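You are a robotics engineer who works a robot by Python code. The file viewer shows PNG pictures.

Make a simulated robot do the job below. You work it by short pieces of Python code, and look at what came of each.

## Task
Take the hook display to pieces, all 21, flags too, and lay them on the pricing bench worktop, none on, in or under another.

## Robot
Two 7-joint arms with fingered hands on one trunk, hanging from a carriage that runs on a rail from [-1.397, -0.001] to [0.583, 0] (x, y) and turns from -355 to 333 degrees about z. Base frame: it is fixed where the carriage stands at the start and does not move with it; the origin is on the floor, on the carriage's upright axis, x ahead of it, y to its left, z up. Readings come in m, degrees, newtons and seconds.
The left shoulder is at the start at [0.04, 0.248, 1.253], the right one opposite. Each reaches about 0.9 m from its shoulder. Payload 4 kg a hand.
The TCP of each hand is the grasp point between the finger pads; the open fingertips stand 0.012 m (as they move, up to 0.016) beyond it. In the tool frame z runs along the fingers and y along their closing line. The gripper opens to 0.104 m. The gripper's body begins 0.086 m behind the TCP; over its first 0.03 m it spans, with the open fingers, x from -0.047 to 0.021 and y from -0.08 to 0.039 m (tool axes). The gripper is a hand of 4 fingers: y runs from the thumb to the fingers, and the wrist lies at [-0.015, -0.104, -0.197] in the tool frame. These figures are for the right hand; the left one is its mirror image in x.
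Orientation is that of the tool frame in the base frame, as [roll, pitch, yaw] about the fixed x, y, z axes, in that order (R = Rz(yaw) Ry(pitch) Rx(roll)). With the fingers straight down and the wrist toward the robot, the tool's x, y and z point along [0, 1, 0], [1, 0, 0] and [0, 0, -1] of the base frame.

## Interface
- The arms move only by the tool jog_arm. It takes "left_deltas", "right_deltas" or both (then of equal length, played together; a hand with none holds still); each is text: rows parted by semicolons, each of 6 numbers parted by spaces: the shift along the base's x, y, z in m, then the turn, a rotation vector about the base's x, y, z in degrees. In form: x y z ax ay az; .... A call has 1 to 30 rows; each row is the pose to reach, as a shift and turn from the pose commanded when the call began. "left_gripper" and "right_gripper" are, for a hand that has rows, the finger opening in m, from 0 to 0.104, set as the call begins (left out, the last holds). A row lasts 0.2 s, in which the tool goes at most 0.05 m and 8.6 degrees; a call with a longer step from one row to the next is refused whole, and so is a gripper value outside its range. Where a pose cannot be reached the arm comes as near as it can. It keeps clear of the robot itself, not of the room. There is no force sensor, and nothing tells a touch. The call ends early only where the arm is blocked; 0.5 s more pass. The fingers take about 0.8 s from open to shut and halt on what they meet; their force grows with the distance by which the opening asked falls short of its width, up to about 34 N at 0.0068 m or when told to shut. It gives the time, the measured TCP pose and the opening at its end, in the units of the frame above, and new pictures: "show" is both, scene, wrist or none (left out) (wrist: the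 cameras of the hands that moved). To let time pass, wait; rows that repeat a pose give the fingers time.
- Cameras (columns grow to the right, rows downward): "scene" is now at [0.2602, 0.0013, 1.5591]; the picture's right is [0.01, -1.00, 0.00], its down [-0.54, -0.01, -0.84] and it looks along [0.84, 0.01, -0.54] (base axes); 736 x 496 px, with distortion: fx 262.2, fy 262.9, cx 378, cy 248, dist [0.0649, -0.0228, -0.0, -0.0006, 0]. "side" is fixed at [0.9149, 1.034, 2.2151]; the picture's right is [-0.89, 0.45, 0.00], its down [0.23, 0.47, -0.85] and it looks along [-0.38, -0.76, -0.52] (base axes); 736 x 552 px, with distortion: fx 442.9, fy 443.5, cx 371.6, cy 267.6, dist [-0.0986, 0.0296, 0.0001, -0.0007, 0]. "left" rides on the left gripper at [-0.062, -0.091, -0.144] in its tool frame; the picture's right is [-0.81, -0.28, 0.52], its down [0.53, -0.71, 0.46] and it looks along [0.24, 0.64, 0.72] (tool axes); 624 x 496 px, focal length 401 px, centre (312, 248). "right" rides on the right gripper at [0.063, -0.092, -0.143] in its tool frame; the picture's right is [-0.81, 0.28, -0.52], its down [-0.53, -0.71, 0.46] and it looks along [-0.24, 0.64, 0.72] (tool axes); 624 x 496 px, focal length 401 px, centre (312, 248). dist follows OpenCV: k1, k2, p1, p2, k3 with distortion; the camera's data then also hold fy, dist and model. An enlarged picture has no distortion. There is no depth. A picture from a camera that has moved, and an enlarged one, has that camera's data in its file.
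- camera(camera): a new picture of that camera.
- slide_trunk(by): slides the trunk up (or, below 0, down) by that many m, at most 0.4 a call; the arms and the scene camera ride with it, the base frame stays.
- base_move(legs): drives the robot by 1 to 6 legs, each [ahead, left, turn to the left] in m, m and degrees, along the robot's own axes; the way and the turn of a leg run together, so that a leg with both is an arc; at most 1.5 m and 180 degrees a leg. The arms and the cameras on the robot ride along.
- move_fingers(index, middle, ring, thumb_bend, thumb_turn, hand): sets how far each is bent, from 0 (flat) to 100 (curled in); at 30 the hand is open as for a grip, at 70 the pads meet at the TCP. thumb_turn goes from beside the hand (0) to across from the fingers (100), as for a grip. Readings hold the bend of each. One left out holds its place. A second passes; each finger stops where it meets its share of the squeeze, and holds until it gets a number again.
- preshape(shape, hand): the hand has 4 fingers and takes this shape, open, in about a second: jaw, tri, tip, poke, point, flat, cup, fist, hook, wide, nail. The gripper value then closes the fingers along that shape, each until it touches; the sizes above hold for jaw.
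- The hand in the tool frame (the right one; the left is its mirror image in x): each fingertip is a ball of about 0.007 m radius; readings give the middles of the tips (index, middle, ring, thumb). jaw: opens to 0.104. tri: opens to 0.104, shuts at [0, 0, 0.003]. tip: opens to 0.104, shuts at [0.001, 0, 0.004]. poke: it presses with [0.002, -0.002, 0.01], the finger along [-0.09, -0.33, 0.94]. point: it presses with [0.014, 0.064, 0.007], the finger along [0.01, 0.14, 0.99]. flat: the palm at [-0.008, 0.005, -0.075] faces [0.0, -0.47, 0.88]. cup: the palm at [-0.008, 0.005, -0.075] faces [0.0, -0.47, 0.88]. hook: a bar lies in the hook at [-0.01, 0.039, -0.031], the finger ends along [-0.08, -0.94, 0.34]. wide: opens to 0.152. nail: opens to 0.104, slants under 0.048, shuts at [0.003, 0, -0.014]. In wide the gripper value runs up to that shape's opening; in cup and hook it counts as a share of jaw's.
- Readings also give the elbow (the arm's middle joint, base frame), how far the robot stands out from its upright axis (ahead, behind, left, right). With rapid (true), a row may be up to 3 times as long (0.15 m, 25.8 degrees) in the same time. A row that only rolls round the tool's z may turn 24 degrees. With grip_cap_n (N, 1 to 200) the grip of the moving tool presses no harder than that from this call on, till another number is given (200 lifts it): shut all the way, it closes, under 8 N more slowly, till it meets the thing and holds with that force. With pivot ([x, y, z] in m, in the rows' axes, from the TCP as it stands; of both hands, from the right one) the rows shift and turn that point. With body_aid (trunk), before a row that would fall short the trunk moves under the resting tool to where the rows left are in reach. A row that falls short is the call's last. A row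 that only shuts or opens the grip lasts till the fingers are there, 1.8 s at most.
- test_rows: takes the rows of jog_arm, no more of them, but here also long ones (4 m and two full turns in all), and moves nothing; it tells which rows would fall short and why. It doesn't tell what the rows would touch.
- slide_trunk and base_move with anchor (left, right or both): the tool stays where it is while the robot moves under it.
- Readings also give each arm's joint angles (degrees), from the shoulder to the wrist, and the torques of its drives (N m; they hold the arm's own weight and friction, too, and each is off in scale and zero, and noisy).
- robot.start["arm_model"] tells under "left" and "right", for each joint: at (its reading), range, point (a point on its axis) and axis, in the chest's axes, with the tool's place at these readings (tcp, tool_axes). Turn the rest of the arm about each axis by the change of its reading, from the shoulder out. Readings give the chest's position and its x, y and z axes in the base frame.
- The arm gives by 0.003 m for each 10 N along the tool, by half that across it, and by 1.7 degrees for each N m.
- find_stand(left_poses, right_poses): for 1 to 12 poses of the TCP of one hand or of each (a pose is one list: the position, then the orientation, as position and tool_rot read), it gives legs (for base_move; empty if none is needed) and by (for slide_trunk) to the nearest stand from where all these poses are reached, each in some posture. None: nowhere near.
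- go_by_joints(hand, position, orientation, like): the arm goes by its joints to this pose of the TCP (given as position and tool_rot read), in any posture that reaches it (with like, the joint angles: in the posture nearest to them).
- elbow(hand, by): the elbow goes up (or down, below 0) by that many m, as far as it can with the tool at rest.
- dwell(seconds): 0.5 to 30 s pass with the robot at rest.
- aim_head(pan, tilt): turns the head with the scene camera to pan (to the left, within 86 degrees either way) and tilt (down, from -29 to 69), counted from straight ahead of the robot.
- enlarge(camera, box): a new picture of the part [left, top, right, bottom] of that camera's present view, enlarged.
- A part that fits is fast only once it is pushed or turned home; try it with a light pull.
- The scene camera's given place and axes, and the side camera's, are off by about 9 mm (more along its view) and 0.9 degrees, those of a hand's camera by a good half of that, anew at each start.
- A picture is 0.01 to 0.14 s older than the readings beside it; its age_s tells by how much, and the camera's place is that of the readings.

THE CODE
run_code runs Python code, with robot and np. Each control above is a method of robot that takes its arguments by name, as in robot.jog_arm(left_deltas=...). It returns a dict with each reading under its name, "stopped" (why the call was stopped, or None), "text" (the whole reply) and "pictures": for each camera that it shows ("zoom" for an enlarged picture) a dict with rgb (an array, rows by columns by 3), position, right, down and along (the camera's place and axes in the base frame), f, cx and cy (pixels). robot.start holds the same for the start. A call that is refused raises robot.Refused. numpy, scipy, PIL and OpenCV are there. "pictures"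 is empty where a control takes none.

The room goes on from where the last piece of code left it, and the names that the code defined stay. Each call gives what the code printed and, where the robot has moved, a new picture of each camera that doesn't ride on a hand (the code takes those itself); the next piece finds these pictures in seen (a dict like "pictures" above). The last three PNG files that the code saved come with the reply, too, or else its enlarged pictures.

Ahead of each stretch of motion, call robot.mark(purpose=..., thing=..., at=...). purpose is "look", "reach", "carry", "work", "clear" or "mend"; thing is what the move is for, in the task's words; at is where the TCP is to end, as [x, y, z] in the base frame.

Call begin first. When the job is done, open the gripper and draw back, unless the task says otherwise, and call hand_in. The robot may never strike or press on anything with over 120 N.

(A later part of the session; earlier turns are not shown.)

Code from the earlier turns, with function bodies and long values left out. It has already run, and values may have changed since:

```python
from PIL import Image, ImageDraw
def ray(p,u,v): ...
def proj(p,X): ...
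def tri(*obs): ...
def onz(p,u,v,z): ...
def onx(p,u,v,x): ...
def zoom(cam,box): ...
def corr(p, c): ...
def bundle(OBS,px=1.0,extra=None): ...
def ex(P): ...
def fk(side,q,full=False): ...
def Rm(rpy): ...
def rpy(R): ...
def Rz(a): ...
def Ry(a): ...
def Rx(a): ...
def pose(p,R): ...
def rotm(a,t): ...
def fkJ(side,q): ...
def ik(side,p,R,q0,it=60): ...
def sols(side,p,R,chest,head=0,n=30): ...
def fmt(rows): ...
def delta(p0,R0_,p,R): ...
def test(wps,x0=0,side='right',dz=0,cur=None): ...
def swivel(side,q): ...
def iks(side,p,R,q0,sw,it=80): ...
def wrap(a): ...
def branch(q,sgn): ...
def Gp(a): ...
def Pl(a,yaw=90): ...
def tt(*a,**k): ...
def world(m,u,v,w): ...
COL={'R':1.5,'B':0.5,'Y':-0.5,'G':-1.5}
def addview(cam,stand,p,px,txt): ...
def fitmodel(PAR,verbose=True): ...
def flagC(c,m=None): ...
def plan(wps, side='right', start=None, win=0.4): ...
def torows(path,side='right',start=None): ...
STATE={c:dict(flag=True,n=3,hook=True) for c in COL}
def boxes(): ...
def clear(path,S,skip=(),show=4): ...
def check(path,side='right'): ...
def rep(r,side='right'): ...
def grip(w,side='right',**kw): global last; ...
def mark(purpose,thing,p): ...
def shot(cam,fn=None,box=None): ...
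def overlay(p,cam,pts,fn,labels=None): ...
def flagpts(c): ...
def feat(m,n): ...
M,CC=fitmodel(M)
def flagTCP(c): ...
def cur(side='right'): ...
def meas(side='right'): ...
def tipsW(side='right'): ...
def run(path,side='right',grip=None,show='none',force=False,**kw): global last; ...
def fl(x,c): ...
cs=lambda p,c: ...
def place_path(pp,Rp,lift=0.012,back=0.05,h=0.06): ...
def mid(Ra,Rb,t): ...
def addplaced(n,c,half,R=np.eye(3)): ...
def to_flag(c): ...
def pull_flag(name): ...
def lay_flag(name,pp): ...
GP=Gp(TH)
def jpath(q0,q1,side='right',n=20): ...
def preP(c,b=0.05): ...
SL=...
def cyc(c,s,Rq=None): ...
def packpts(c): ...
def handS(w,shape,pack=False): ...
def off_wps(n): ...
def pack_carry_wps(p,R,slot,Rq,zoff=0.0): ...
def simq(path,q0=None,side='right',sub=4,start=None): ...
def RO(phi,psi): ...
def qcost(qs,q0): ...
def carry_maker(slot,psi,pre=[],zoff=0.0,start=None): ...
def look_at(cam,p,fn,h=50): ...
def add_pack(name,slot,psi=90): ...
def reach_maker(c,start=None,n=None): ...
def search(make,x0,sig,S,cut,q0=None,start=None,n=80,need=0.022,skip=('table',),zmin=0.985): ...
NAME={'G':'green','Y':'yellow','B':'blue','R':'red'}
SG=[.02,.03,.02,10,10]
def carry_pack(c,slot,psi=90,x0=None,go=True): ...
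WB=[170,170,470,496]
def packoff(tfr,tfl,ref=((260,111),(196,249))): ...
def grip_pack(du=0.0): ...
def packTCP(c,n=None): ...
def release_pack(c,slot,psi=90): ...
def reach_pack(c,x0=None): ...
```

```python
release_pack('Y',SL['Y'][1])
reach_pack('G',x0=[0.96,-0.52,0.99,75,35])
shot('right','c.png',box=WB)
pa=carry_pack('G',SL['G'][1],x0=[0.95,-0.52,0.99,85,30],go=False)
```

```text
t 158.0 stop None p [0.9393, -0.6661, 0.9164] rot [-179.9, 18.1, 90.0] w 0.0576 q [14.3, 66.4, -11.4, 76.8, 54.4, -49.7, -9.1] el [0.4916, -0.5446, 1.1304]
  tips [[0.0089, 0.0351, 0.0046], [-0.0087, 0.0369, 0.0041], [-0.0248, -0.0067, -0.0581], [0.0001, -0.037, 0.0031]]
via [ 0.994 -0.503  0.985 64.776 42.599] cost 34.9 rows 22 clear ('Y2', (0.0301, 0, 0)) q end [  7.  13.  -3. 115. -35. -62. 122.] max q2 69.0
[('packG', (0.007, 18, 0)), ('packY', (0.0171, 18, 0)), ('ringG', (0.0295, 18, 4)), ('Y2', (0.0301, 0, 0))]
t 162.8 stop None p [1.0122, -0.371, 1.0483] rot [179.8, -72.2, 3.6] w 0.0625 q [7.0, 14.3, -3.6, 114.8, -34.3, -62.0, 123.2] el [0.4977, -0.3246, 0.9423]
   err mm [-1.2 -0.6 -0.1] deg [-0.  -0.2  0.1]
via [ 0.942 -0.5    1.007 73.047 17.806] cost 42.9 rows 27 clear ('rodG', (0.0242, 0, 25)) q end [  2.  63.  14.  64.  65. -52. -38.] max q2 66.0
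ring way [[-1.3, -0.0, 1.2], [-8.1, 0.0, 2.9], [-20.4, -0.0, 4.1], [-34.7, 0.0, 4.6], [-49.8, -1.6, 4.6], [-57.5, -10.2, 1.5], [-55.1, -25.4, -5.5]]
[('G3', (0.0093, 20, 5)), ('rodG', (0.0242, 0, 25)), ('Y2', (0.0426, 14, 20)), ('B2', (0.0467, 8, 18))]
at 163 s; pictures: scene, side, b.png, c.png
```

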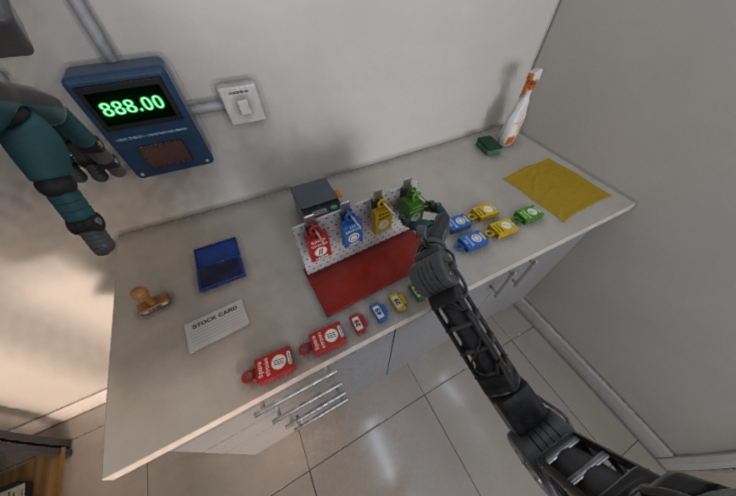

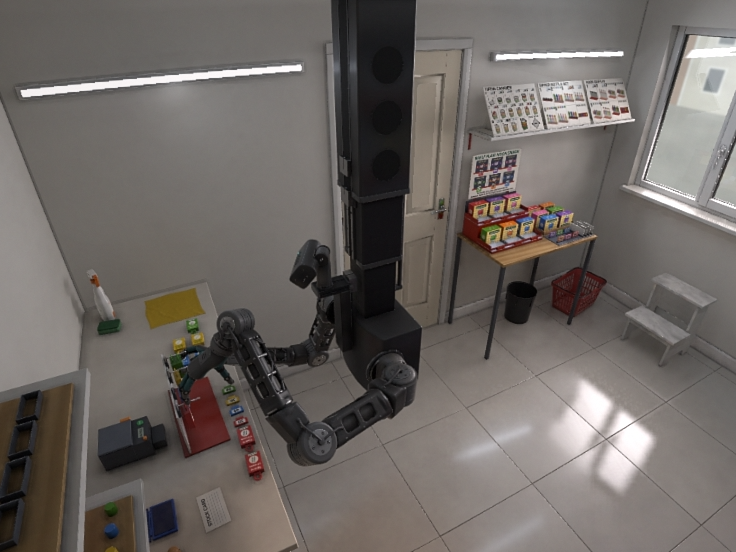

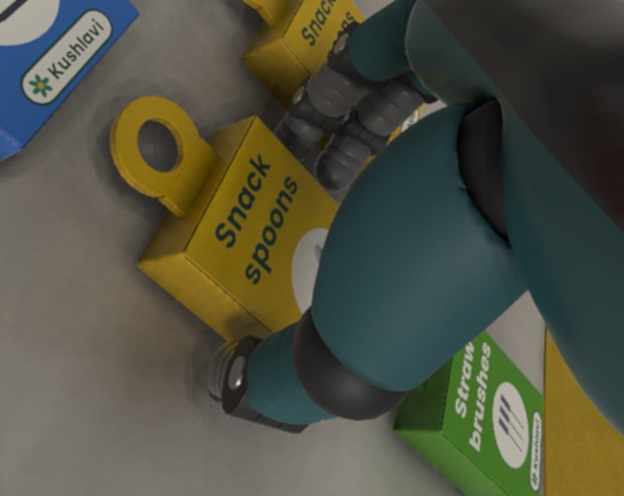

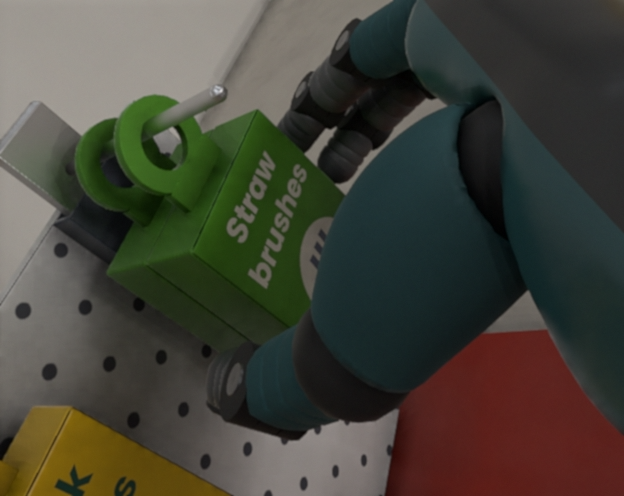

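```python
SL['G'][1]=(0.865,-0.787)
grip_pack()
carry_pack('G',SL['G'][1],x0=[0.942,-0.5,1.005,73,18])
```

```text
t 163.9 stop None p [1.012, -0.3712, 1.048] rot [-179.8, -72.2, 3.3] w 0.0453 q [7.0, 14.3, -3.6, 114.9, -34.3, -62.0, 123.2] el [0.4977, -0.3246, 0.9423]
  tips [[0.0085, 0.0302, 0.0045], [-0.0092, 0.0292, 0.0036], [-0.0253, -0.0071, -0.0595], [-0.0005, -0.0297, 0.0033]]
w 0.0453 [[0.0085, 0.0302, 0.0045], [-0.0092, 0.0292, 0.0036], [-0.0253, -0.0071, -0.0595], [-0.0005, -0.0297, 0.0033]]
via [ 0.959 -0.54   1.046 65.329 24.36 ] cost 42.4 rows 26 clear ('G3', (0.0285, 15, 4)) q end [  3.  64.  12.  63.  66. -50. -38.] max q2 67.0
ring way [[-1.4, 0.0, 1.2], [-8.3, 0.0, 2.8], [-20.8, -0.0, 3.9], [-35.2, -0.0, 4.4], [-50.0, -2.7, 5.0], [-56.5, -15.6, 4.6], [-52.5, -38.0, 2.6]]
[('G3', (0.0074, 19, 5)), ('rodG', (0.0292, 0, 25)), ('Y2', (0.0459, 19, 24)), ('packG', (0.058, 0, 23))]
t 169.5 stop None p [0.8636, -0.7862, 0.9164] rot [-179.8, 17.9, 89.9] w 0.045 q [3.8, 63.5, 12.3, 62.6, 65.4, -51.3, -38.0] el [0.4674, -0.5411, 1.1178]
   err mm [-1.4  0.8  0.1] deg [ 0.1  0.2 -0.2]
at 170 s; pictures: scene, side, a.png
```

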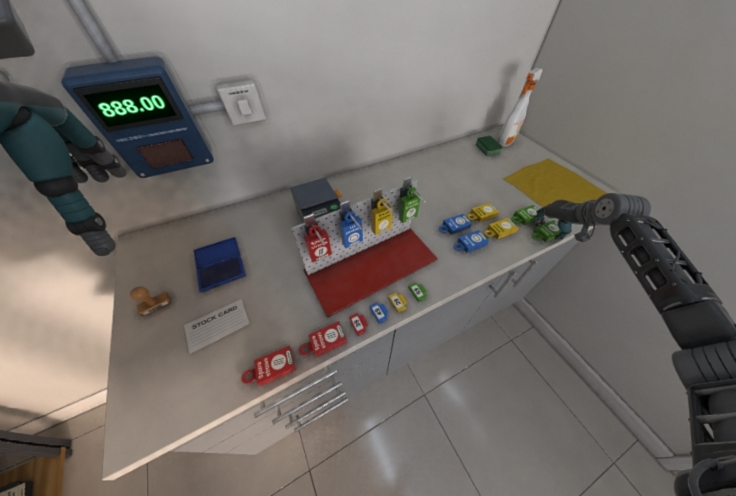

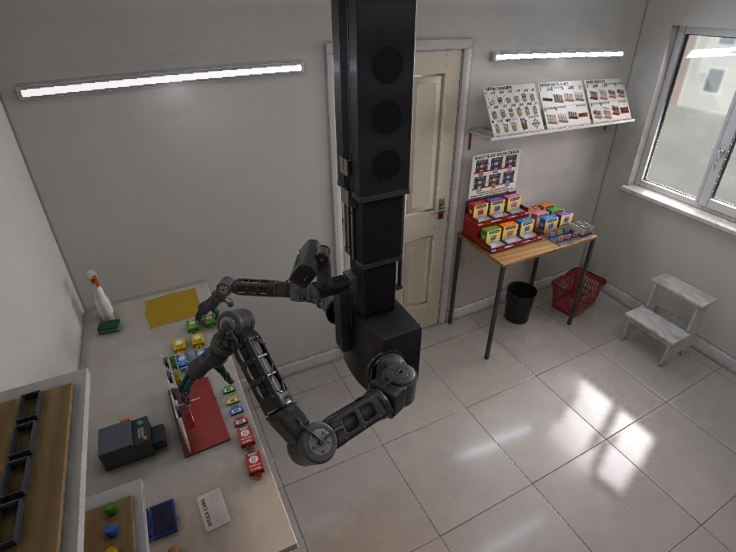

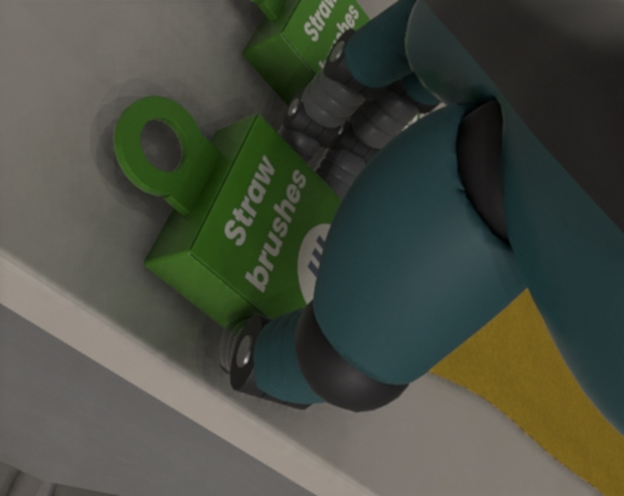

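```python
def packTCP(c,n=None):
    n=n or STATE[c]['n']; uf=-0.0799+0.0213*(3-n); zc=(M['kz0']+M['kz1'])/2-0.0005*(3-n)
    return world(M,uf+0.009,COL[c]*M['s'],zc+0.003)-GP[:,2]*0.0035
release_pack('G',SL['G'][1])
reach_pack('G',x0=[0.96,-0.56,1.0,70,30])
shot('right','c.png',box=WB)
SL['G'][2]=(1.103,-0.553)
pa=carry_pack('G',SL['G'][2],x0=[0.98,-0.52,1.0,60,50],go=False)
```

```text
t 170.8 stop None p [0.8636, -0.7862, 0.9167] rot [-179.8, 17.9, 89.9] w 0.0575 q [3.8, 63.5, 12.3, 62.7, 65.4, -51.3, -38.0] el [0.4674, -0.5411, 1.1178]
  tips [[0.0091, 0.0368, 0.0044], [-0.0092, 0.0362, 0.0043], [-0.0253, -0.0071, -0.0558], [0.001, -0.0374, 0.0033]]
via [ 0.983 -0.55   0.992 45.069 35.063] cost 38.0 rows 23 clear ('G2', (0.0291, 0, 0)) q end [ 11.  -7.   9. 110. -40. -50. 105.] max q2 66.0
[('packG', (0.007, 19, 0)), ('packY', (0.0111, 19, 1)), ('board', (0.0182, 19, 4)), ('sockG', (0.0221, 19, 4))]
t 175.8 stop None p [1.034, -0.3676, 1.0484] rot [-179.3, -72.1, 2.8] w 0.0621 q [10.6, 12.5, -3.6, 110.7, -34.8, -61.1, 122.4] el [0.5175, -0.3149, 0.95]
   err mm [-0.3  1.6  0.5] deg [ 0.2 -0.1  0.1]
via [ 0.963 -0.478  0.985 65.611 40.923] cost 40.1 rows 27 clear ('rodG', (0.02, 0, 26)) q end [ 52.  40. -32.  49.  36. -54.  -8.] max q2 53.0
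ring way [[-1.1, 0.0, 1.3], [-7.5, 0.0, 3.2], [-19.6, -0.0, 4.5], [-33.5, -0.0, 5.0], [-47.4, -0.0, 5.5], [-63.0, -0.1, 6.2], [-74.3, -3.6, 4.0], [-75.9, -12.2, -2.8]]
[('B3', (0.0134, 19, 1)), ('rodG', (0.02, 0, 26)), ('B2', (0.0251, 8, 21)), ('Y3', (0.0367, 17, 21))]
at 176 s; pictures: scene, side, b.png, c.png
```

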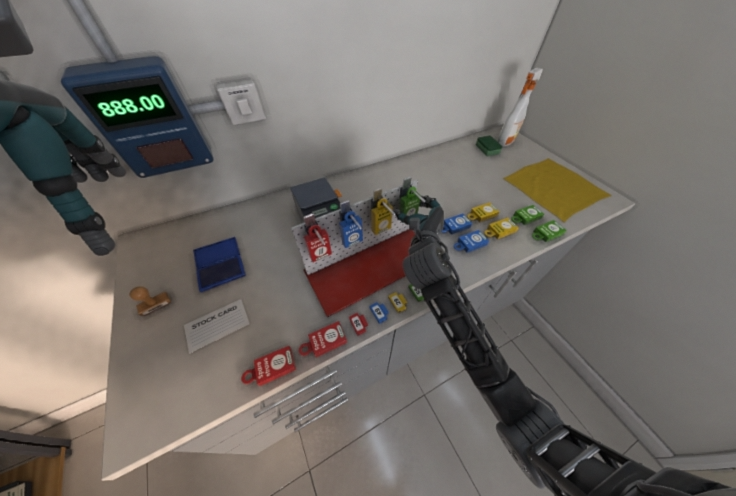

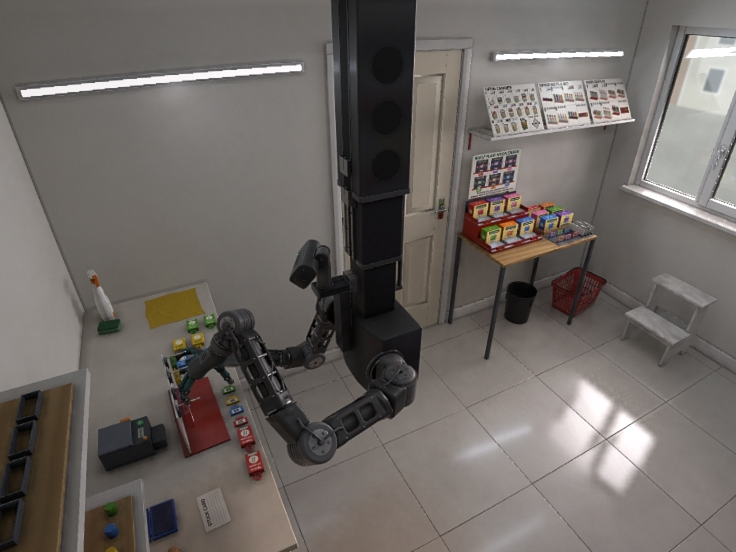

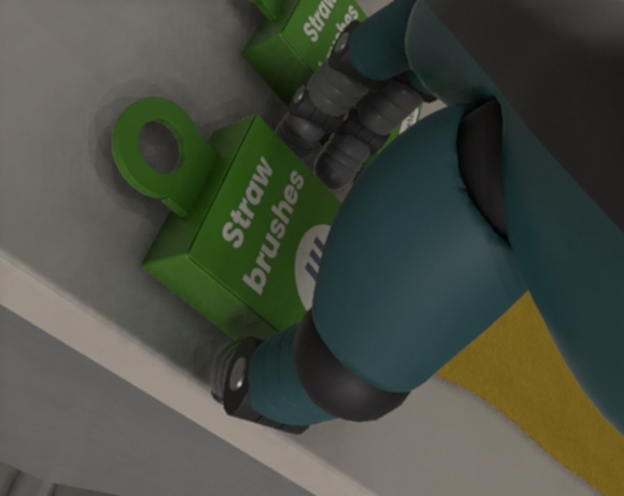

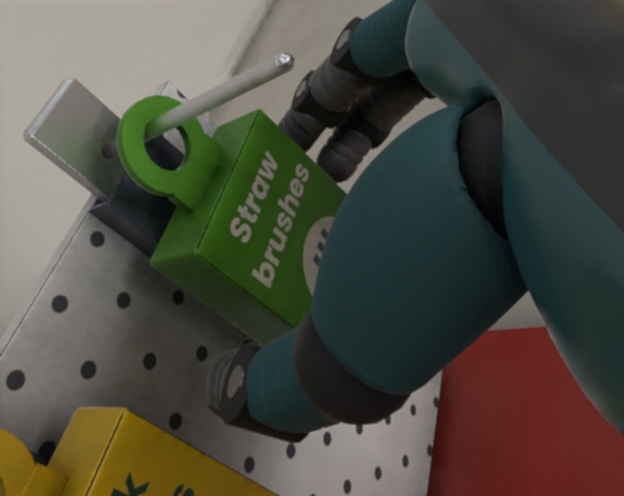

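```python
W8=shot('right','c.png',box=[170,180,330,340])
grip_pack()
carry_pack('G',SL['G'][2],x0=[0.96,-0.485,0.99,65,41])
```

```text
t 176.9 stop None p [1.0338, -0.3675, 1.0483] rot [-179.3, -72.1, 2.9] w 0.045 q [10.5, 12.5, -3.6, 110.7, -34.8, -61.0, 122.3] el [0.5175, -0.3149, 0.95]
  tips [[0.009, 0.0294, 0.0043], [-0.0084, 0.029, 0.0046], [-0.0254, -0.0067, -0.0594], [-0.0001, -0.0296, 0.003]]
w 0.045 [[0.009, 0.0294, 0.0043], [-0.0084, 0.029, 0.0046], [-0.0254, -0.0067, -0.0594], [-0.0001, -0.0296, 0.003]]
via [ 0.966 -0.465  0.993 55.106 28.583] cost 39.7 rows 27 clear ('rodG', (0.02, 0, 25)) q end [ 52.  40. -32.  49.  36. -54.  -8.] max q2 51.0
ring way [[-1.2, 0.0, 1.3], [-7.6, -0.0, 3.2], [-19.7, -0.0, 4.4], [-33.6, 0.0, 5.0], [-47.5, -0.0, 5.5], [-63.1, -0.1, 6.1], [-74.0, -4.5, 3.4], [-74.6, -15.4, -4.8]]
[('B3', (0.0134, 19, 1)), ('rodG', (0.02, 0, 25)), ('B2', (0.028, 7, 21)), ('Y3', (0.0367, 17, 21))]
t 183.5 stop None p [1.1014, -0.5532, 0.9191] rot [179.9, 17.8, 89.8] w 0.0439 q [51.9, 39.4, -30.6, 49.4, 35.3, -54.2, -8.8] el [0.6496, -0.441, 1.1157]
   err mm [-1.6 -0.2  2.8] deg [ 0.2 -0.1 -0.2]
at 183 s; pictures: scene, side, c.png, a.png
```

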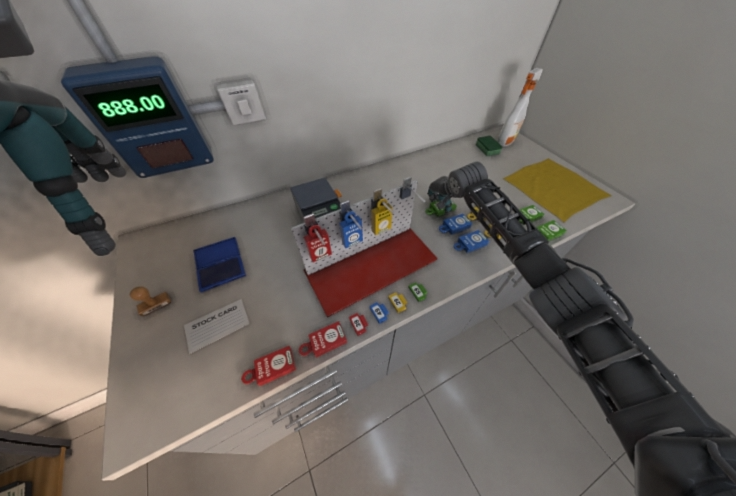

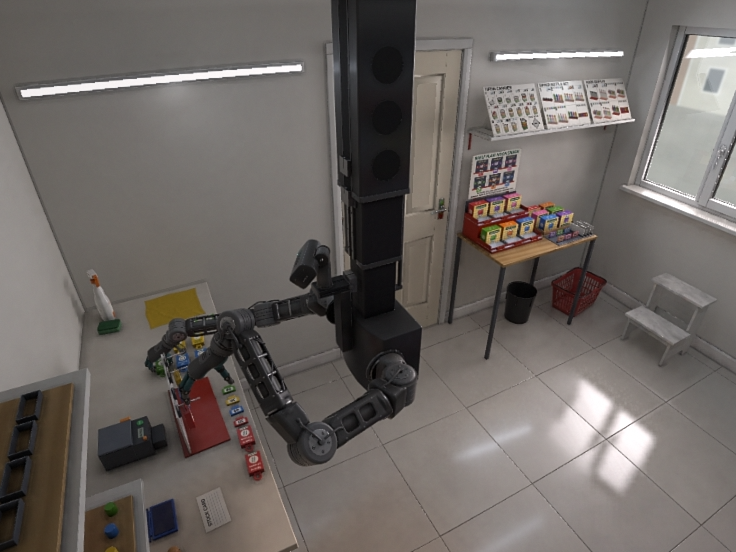

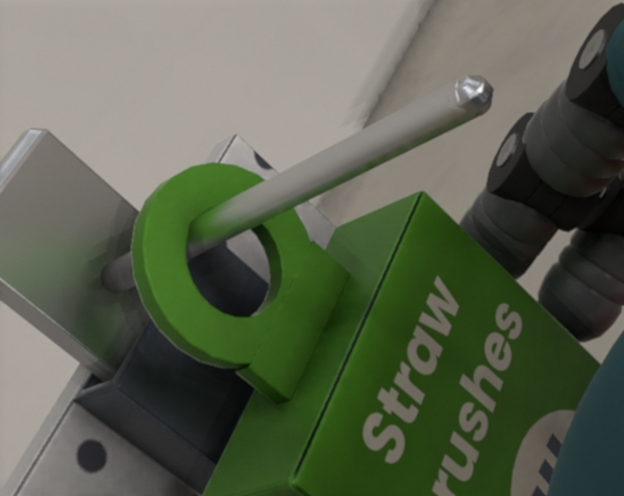

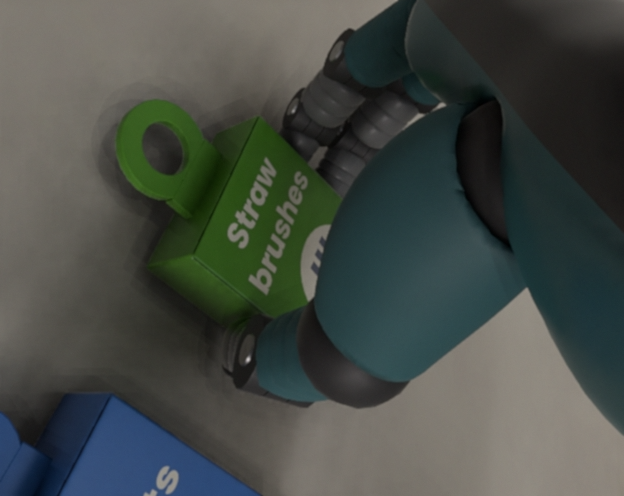

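```python
release_pack('G',SL['G'][2])
reach_pack('Y',x0=[0.95,-0.46,1.0,65,40])
shot('right','c.png',box=WB)
SL['Y'][2]=(0.863,-0.667)
pa=carry_pack('Y',SL['Y'][2],x0=[0.95,-0.47,1.0,73,20],go=False)
```

```text
t 184.6 stop None p [1.1013, -0.5529, 0.9189] rot [179.9, 17.8, 89.8] w 0.0576 q [51.9, 39.4, -30.6, 49.4, 35.3, -54.2, -8.8] el [0.6496, -0.441, 1.1157]
  tips [[0.0083, 0.0363, 0.004], [-0.0079, 0.0364, 0.0033], [-0.0248, -0.0075, -0.057], [0.0004, -0.0374, 0.0037]]
via [ 1.061 -0.509  0.985 76.407 40.669] cost 35.3 rows 23 clear ('rodG', (0.0231, 7, 13)) q end [ 14.  14. -18. 111. -42. -72. 132.] max q2 43.0
[('packY', (0.007, 19, 0)), ('packB', (0.0111, 19, 1)), ('board', (0.0182, 19, 4)), ('sockY', (0.0221, 19, 4))]
t 189.7 stop None p [1.0285, -0.2822, 1.0495] rot [-179.3, -72.0, 2.8] w 0.0634 q [14.4, 15.1, -19.4, 110.9, -41.3, -73.0, 133.0] el [0.5344, -0.3245, 0.9555]
   err mm [-0.8  1.2  1.6] deg [0.2 0.  0.1]
via [ 0.915 -0.467  1.009 70.582 23.003] cost 45.6 rows 28 clear ('rodY', (0.0269, 0, 25)) q end [-19.  64.  21.  92.  53. -52. -10.] max q2 65.0
ring way [[-0.9, -0.0, 1.4], [-6.7, 0.0, 3.6], [-18.3, 0.0, 5.1], [-32.2, 0.0, 5.6], [-46.2, 0.0, 6.1], [-61.6, -0.0, 6.8], [-75.1, -6.2, 5.7], [-81.4, -22.8, 1.1]]
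[('Y2', (0.0049, 20, 5)), ('G2', (0.0164, 18, 18)), ('rodY', (0.0269, 0, 25)), ('rodG', (0.0274, 2, 26))]
at 190 s; pictures: scene, side, b.png, c.png
```

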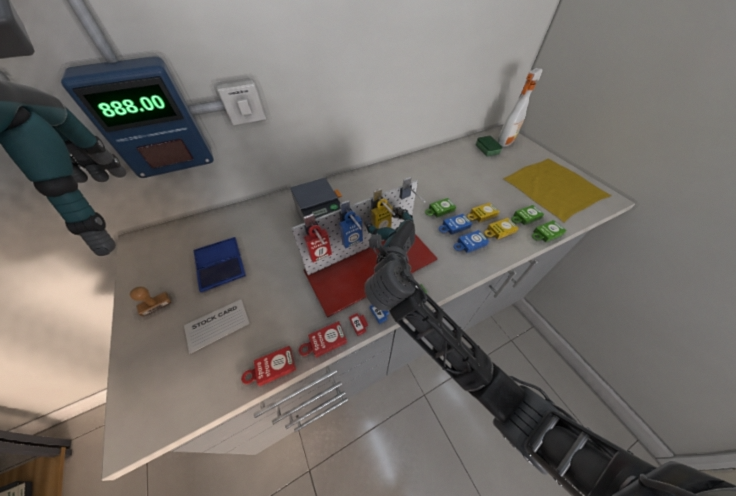

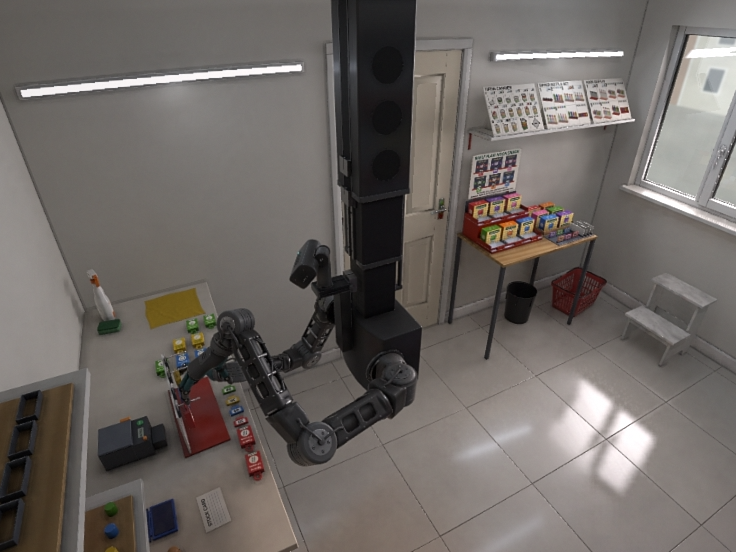

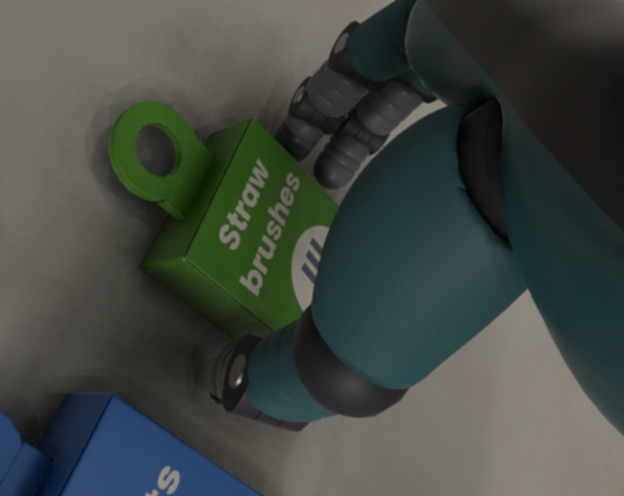

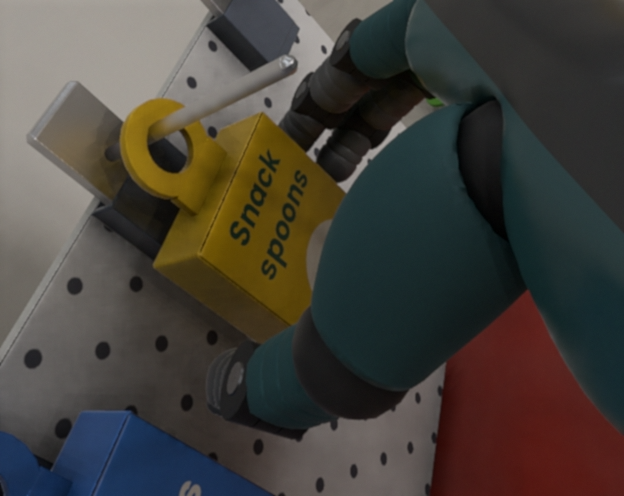

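```python
SL['Y'][2]=(0.861,-0.667)
grip_pack()
carry_pack('Y',SL['Y'][2],x0=[0.915,-0.467,1.009,70,23])
```

```text
t 190.6 stop None p [1.0281, -0.2832, 1.049] rot [-179.3, -72.0, 2.8] w 0.0439 q [14.3, 15.1, -19.3, 110.8, -41.3, -72.9, 133.0] el [0.5339, -0.3215, 0.9552]
  tips [[0.009, 0.0286, 0.0043], [-0.009, 0.0274, 0.0041], [-0.0251, -0.0073, -0.0576], [-0.0002, -0.0318, 0.0032]]
w 0.0439 [[0.009, 0.0286, 0.0043], [-0.009, 0.0274, 0.0041], [-0.0251, -0.0073, -0.0576], [-0.0002, -0.0318, 0.0032]]
via [ 0.907 -0.462  1.031 77.164 26.537] cost 45.1 rows 28 clear ('rodG', (0.0249, 3, 26)) q end [-17.  60.  22.  92.  51. -55. -13.] max q2 62.0
ring way [[-1.0, 0.0, 1.4], [-7.2, 0.0, 3.4], [-19.2, 0.0, 4.8], [-33.2, -0.0, 5.4], [-47.1, -0.0, 5.9], [-62.9, -0.1, 6.5], [-76.0, -5.9, 6.2], [-81.9, -20.7, 3.8]]
[('Y2', (0.0067, 20, 5)), ('G2', (0.0164, 18, 18)), ('rodG', (0.0249, 3, 26)), ('rodY', (0.0269, 0, 25))]
t 196.5 stop None p [0.86, -0.6667, 0.9166] rot [179.9, 17.7, 90.1] w 0.0425 q [-15.9, 59.6, 22.6, 91.7, 51.3, -55.0, -13.1] el [0.4135, -0.5328, 1.097]
   err mm [-1.   0.3  0.3] deg [ 0.3 -0.1  0.1]
at 197 s; pictures: scene, side, a.png
```

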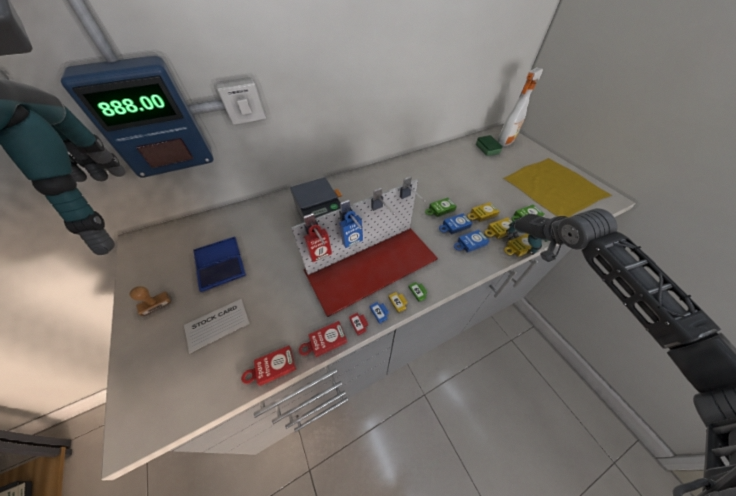

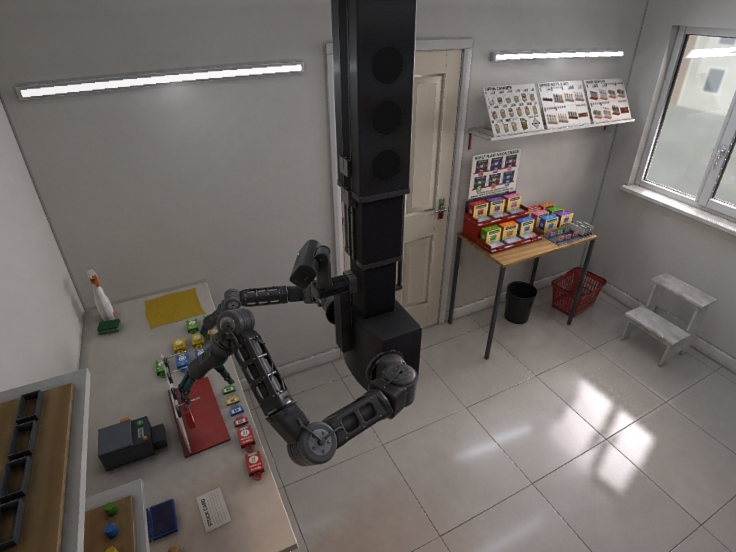

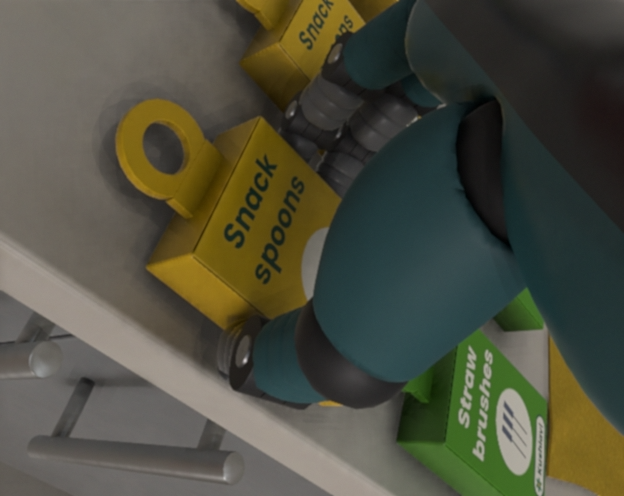

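```python
_qcost=qcost
def qcost(qs,q0): return _qcost(qs,q0)+0.25*max(0,8-qs[:,1].min())
release_pack('Y',SL['Y'][2])
reach_pack('B',x0=[0.90,-0.45,1.0,70,30])
shot('right','c.png',box=WB)
SL['B'][2]=(0.861,-0.547)
pa=carry_pack('B',SL['B'][2],x0=[0.91,-0.38,1.0,70,22],go=False)
```

```text
t 197.8 stop None p [0.8599, -0.6669, 0.9169] rot [179.9, 17.7, 90.0] w 0.0589 q [-15.9, 59.6, 22.6, 91.7, 51.3, -55.1, -13.1] el [0.4135, -0.5328, 1.097]
  tips [[0.0088, 0.0361, 0.0047], [-0.0089, 0.0361, 0.0045], [-0.0254, -0.007, -0.0558], [0.0002, -0.0366, 0.003]]
via [ 0.918 -0.459  1.008 78.543 37.633] cost 41.8 rows 23 clear ('Y1', (0.0353, 0, 0)) q end [ 17.   8. -29. 107. -50. -79. 136.] max q2 61.0
[('packB', (0.007, 18, 0)), ('packR', (0.0111, 19, 1)), ('board', (0.0182, 19, 4)), ('sockB', (0.0221, 19, 4))]
t 202.8 stop None p [1.0242, -0.1965, 1.0482] rot [-180.0, -72.2, 3.4] w 0.0646 q [20.9, 13.2, -33.5, 107.4, -45.9, -83.4, 139.8] el [0.5683, -0.3054, 0.9643]
   err mm [-0.1  1.1  0.3] deg [ 0.  -0.2  0.1]
via [ 0.912 -0.38   1.019 71.293 21.817] cost 45.3 rows 28 clear ('rodY', (0.0248, 2, 26)) q end [-21.  62.  16. 111.  38. -59.  11.] max q2 63.0
ring way [[-1.2, -0.0, 1.3], [-7.8, -0.0, 3.1], [-20.0, 0.0, 4.4], [-33.9, 0.0, 4.9], [-47.8, -0.0, 5.4], [-63.5, -0.2, 6.1], [-76.2, -7.5, 5.1], [-81.2, -25.3, 1.2]]
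[('B2', (0.0067, 20, 5)), ('Y1', (0.0164, 18, 18)), ('rodY', (0.0248, 2, 26)), ('rodB', (0.0277, 0, 25))]
at 203 s; pictures: scene, side, b.png, c.png
```

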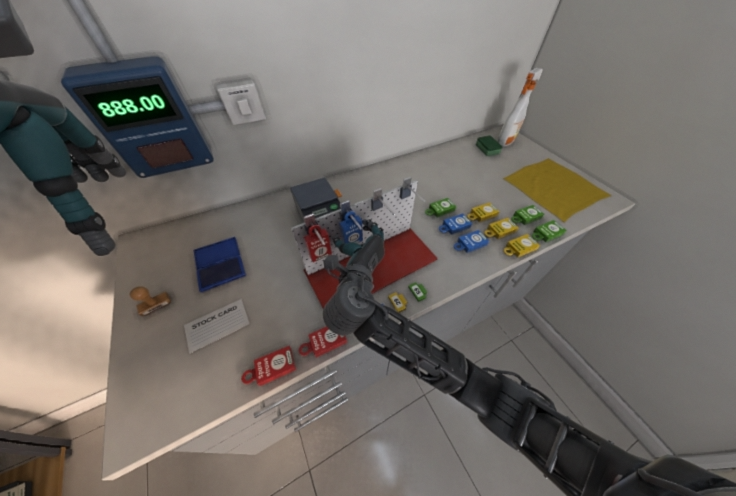

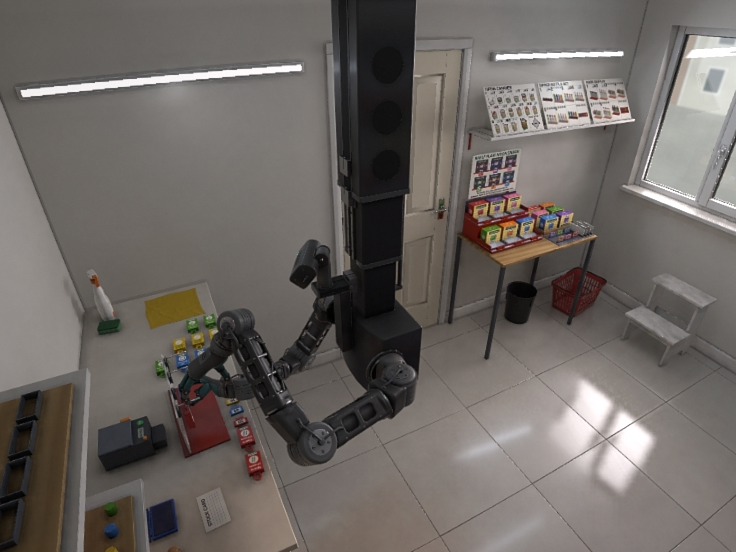

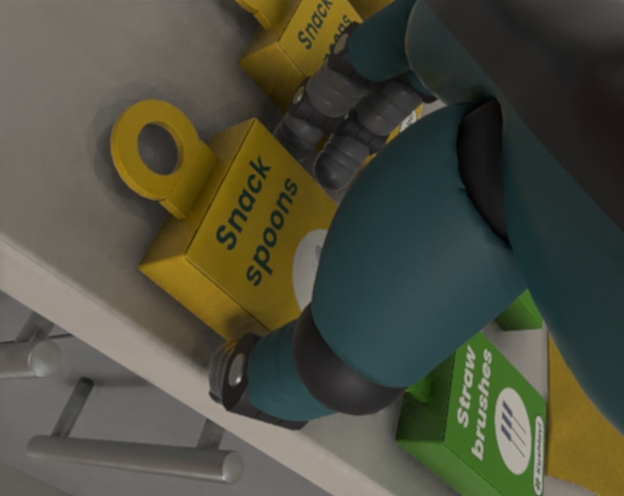

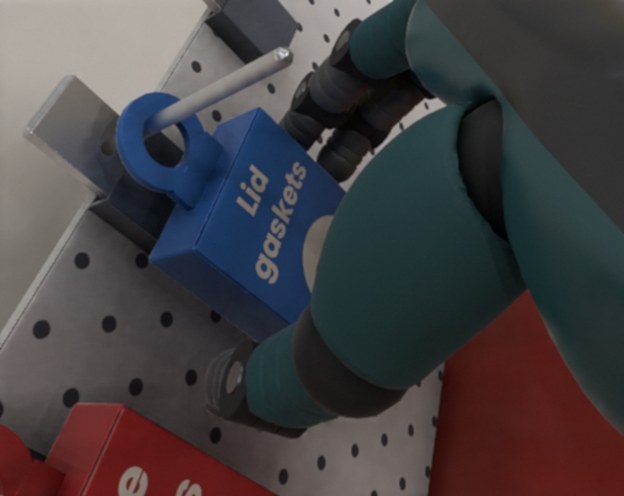

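```python
grip_pack()
carry_pack('B',SL['B'][2],x0=[0.912,-0.38,1.019,71,22])
```

```text
t 203.7 stop None p [1.024, -0.1966, 1.0483] rot [-180.0, -72.2, 3.4] w 0.0454 q [20.8, 13.2, -33.5, 107.5, -45.9, -83.3, 139.8] el [0.5683, -0.3054, 0.9643]
  tips [[0.0085, 0.0288, 0.0039], [-0.0074, 0.0286, 0.0031], [-0.0244, -0.0074, -0.0582], [-0.0005, -0.032, 0.0027]]
w 0.0454 [[0.0085, 0.0288, 0.0039], [-0.0074, 0.0286, 0.0031], [-0.0244, -0.0074, -0.0582], [-0.0005, -0.032, 0.0027]]
via [ 0.912 -0.38   1.019 71.    22.   ] cost 45.4 rows 28 clear ('rodY', (0.0249, 2, 26)) q end [-21.  62.  16. 111.  39. -59.  11.] max q2 63.0
ring way [[-1.2, -0.0, 1.3], [-7.7, -0.0, 3.2], [-19.8, 0.0, 4.4], [-33.7, 0.0, 5.0], [-47.6, 0.0, 5.5], [-63.3, -0.2, 6.1], [-76.0, -7.4, 5.2], [-81.2, -25.0, 1.2]]
[('B2', (0.0067, 20, 5)), ('Y1', (0.0164, 18, 18)), ('rodY', (0.0249, 2, 26)), ('rodB', (0.0275, 0, 25))]
t 209.8 stop None p [0.8598, -0.547, 0.915] rot [-179.8, 17.6, 89.9] w 0.044 q [-20.6, 62.1, 15.8, 110.3, 39.2, -59.4, 10.9] el [0.4052, -0.5391, 1.1056]
   err mm [-1.2  0.  -1.3] deg [ 0.4  0.2 -0.2]
at 210 s; pictures: scene, side, a.png
```

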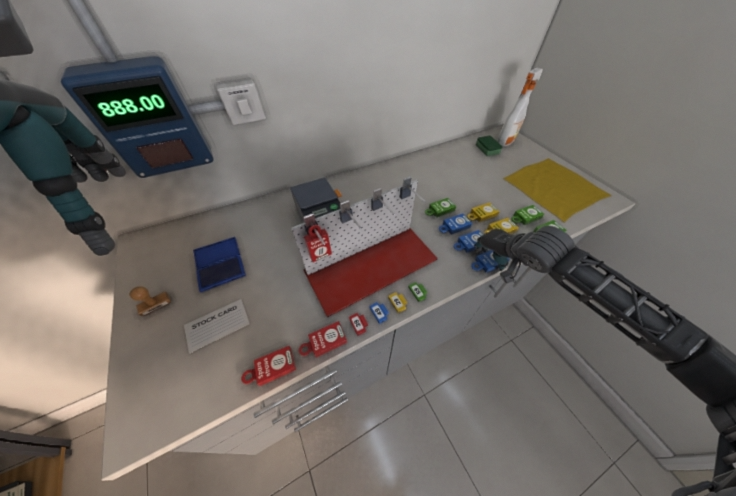

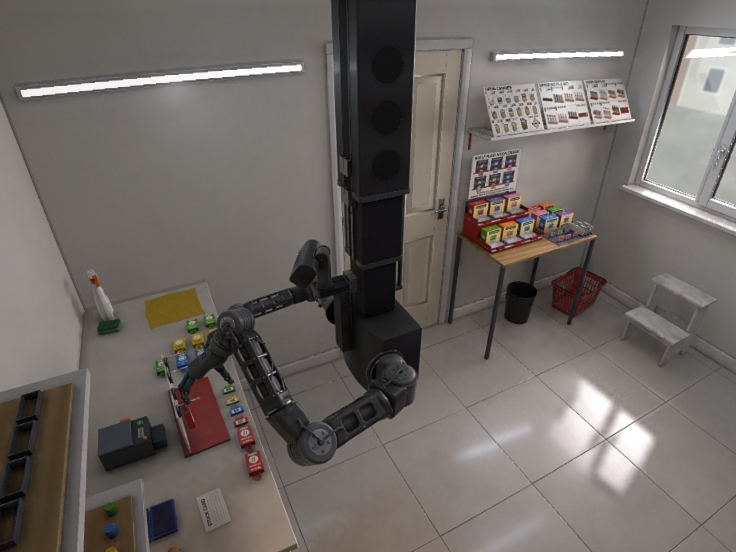

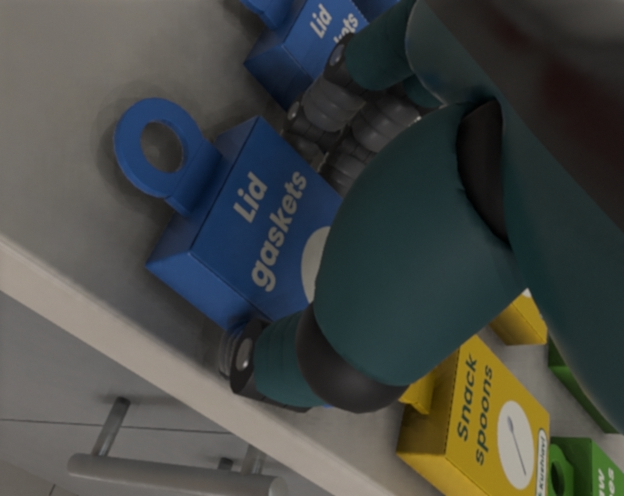

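```python
release_pack('B',SL['B'][2])
reach_pack('R',x0=[0.90,-0.36,1.0,72,35])
shot('right','c.png',box=WB)
SL['R'][2]=(0.872,-0.412)
pa=carry_pack('R',SL['R'][2],x0=[0.905,-0.27,1.0,68,25],go=False)
```

```text
t 210.9 stop None p [0.8597, -0.5469, 0.9151] rot [-179.8, 17.6, 89.9] w 0.0568 q [-20.6, 62.1, 15.9, 110.3, 39.3, -59.4, 10.9] el [0.4052, -0.5391, 1.1056]
  tips [[0.0077, 0.0361, 0.0044], [-0.0092, 0.0362, 0.0042], [-0.0251, -0.0072, -0.0579], [0.0004, -0.037, 0.003]]
via [ 0.909 -0.363  1.013 74.383 33.788] cost 43.3 rows 23 clear ('B1', (0.0354, 0, 0)) q end [ 26.   5. -42. 100. -51. -90. 143.] max q2 63.0
[('packR', (0.007, 18, 0)), ('board', (0.0182, 19, 4)), ('sockR', (0.0221, 19, 4)), ('rodR', (0.0276, 19, 3))]
t 216.0 stop None p [1.0188, -0.1126, 1.0477] rot [-179.7, -72.1, 3.0] w 0.0628 q [26.1, 5.0, -42.4, 100.2, -51.2, -90.3, 143.1] el [0.5931, -0.2548, 0.9703]
   err mm [-0.6 -0.8 -0.2] deg [ 0.1 -0.1 -0. ]
via [ 0.929 -0.268  0.993 63.891 23.025] cost 40.0 rows 28 clear ('rodR', (0.0243, 0, 25)) q end [ -1.  63. -12. 121.  26. -72.  32.] max q2 65.0
ring way [[-1.3, 0.0, 1.2], [-7.8, 0.0, 2.9], [-19.8, -0.0, 4.1], [-33.4, 0.0, 4.6], [-47.0, -0.0, 5.1], [-62.4, 0.0, 5.8], [-74.5, -6.1, 3.7], [-78.4, -21.9, -3.2]]
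[('base', (0.0194, 20, 5)), ('rodR', (0.0243, 0, 25)), ('gflag', (0.0251, 20, 26)), ('rodB', (0.0282, 2, 26))]
at 216 s; pictures: scene, side, b.png, c.png
```

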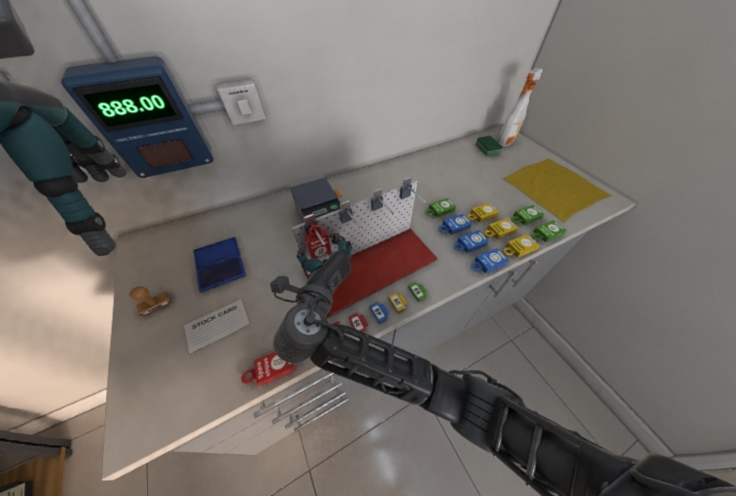

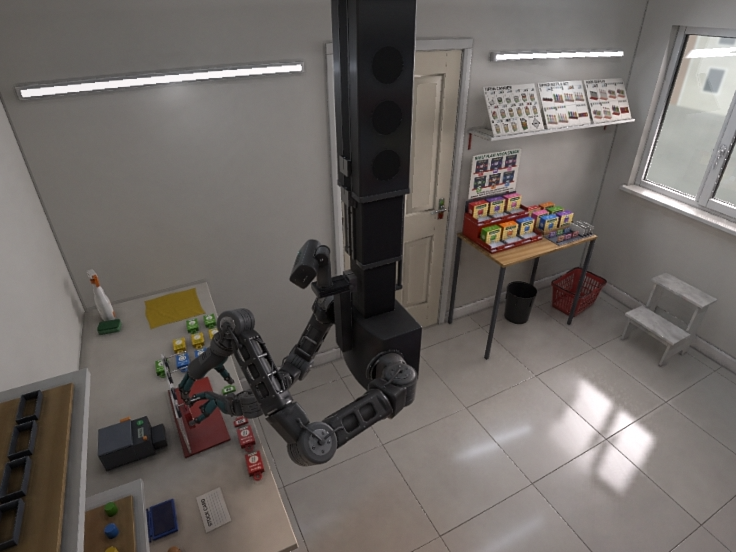

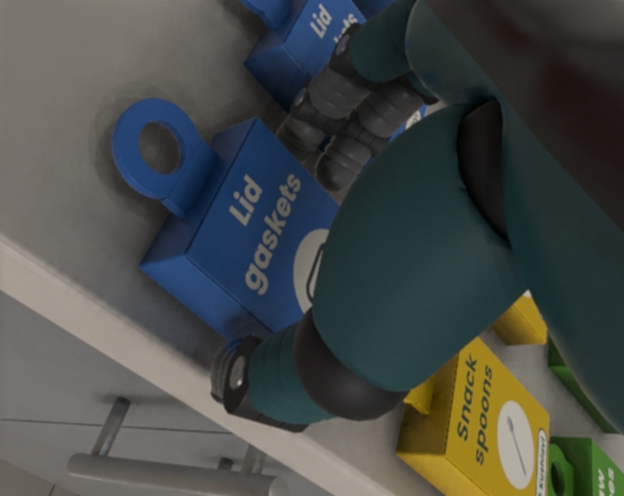

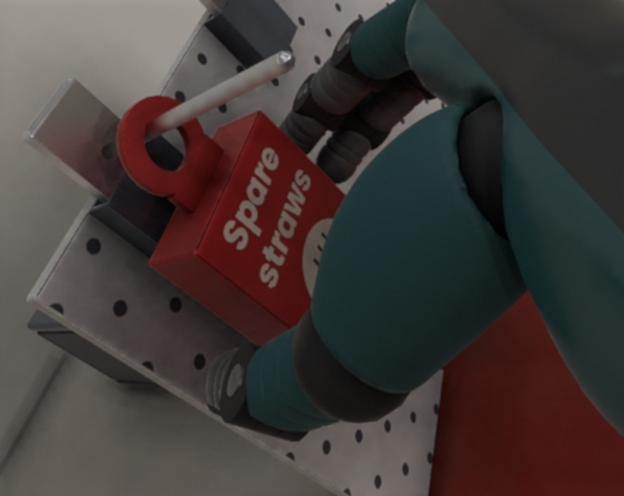

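```python
W9=shot('right',box=[165,185,325,345]); Image.fromarray(W9['rgb']).save('w9.png')
grip_pack()
carry_pack('R',SL['R'][2],x0=[0.925,-0.268,0.995,64,23])
release_pack('R',SL['R'][2])
H1=shot('scene','a.png',box=[295,170,435,260]); H2=shot('side','c.png',box=[150,345,215,410])
```

```text
t 217.3 stop None p [1.0188, -0.1123, 1.0476] rot [-179.7, -72.1, 3.0] w 0.0443 q [26.1, 5.0, -42.4, 100.2, -51.2, -90.3, 143.1] el [0.5931, -0.2548, 0.9703]
  tips [[0.0079, 0.0293, 0.0037], [-0.0093, 0.0294, 0.0036], [-0.0249, -0.0071, -0.0612], [0.0005, -0.03, 0.0033]]
w 0.0443 [[0.0079, 0.0293, 0.0037], [-0.0093, 0.0294, 0.0036], [-0.0249, -0.0071, -0.0612], [0.0005, -0.03, 0.0033]]
via [ 0.93  -0.264  0.998 61.5   20.881] cost 40.0 rows 28 clear ('rodR', (0.0244, 0, 25)) q end [ -1.  63. -12. 121.  26. -72.  32.] max q2 65.0
ring way [[-1.3, 0.0, 1.2], [-7.9, 0.0, 2.8], [-19.8, -0.0, 4.0], [-33.5, -0.0, 4.5], [-47.1, -0.0, 5.0], [-62.4, -0.0, 5.7], [-74.5, -6.4, 3.7], [-78.3, -22.9, -3.1]]
[('base', (0.0194, 20, 5)), ('rodR', (0.0244, 0, 25)), ('gflag', (0.0251, 20, 26)), ('rodB', (0.026, 2, 26))]
t 223.2 stop None p [0.8714, -0.4116, 0.9172] rot [179.9, 17.9, 90.0] w 0.0432 q [-0.3, 64.0, -12.7, 121.5, 26.7, -71.0, 32.4] el [0.4583, -0.5381, 1.1061]
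   err mm [-0.6  0.4  0.9] deg [ 0.1 -0.1  0. ]
t 224.5 stop None p [0.8715, -0.4115, 0.9176] rot [179.9, 17.9, 90.0] w 0.0587 q [-0.2, 64.0, -12.7, 121.5, 26.8, -71.1, 32.4] el [0.4583, -0.5381, 1.1061]
  tips [[0.0098, 0.0354, 0.004], [-0.0082, 0.0358, 0.0043], [-0.0252, -0.0074, -0.0556], [0.0005, -0.0382, 0.0041]]
at 225 s; pictures: scene, side, b.png, a.png, c.png
```

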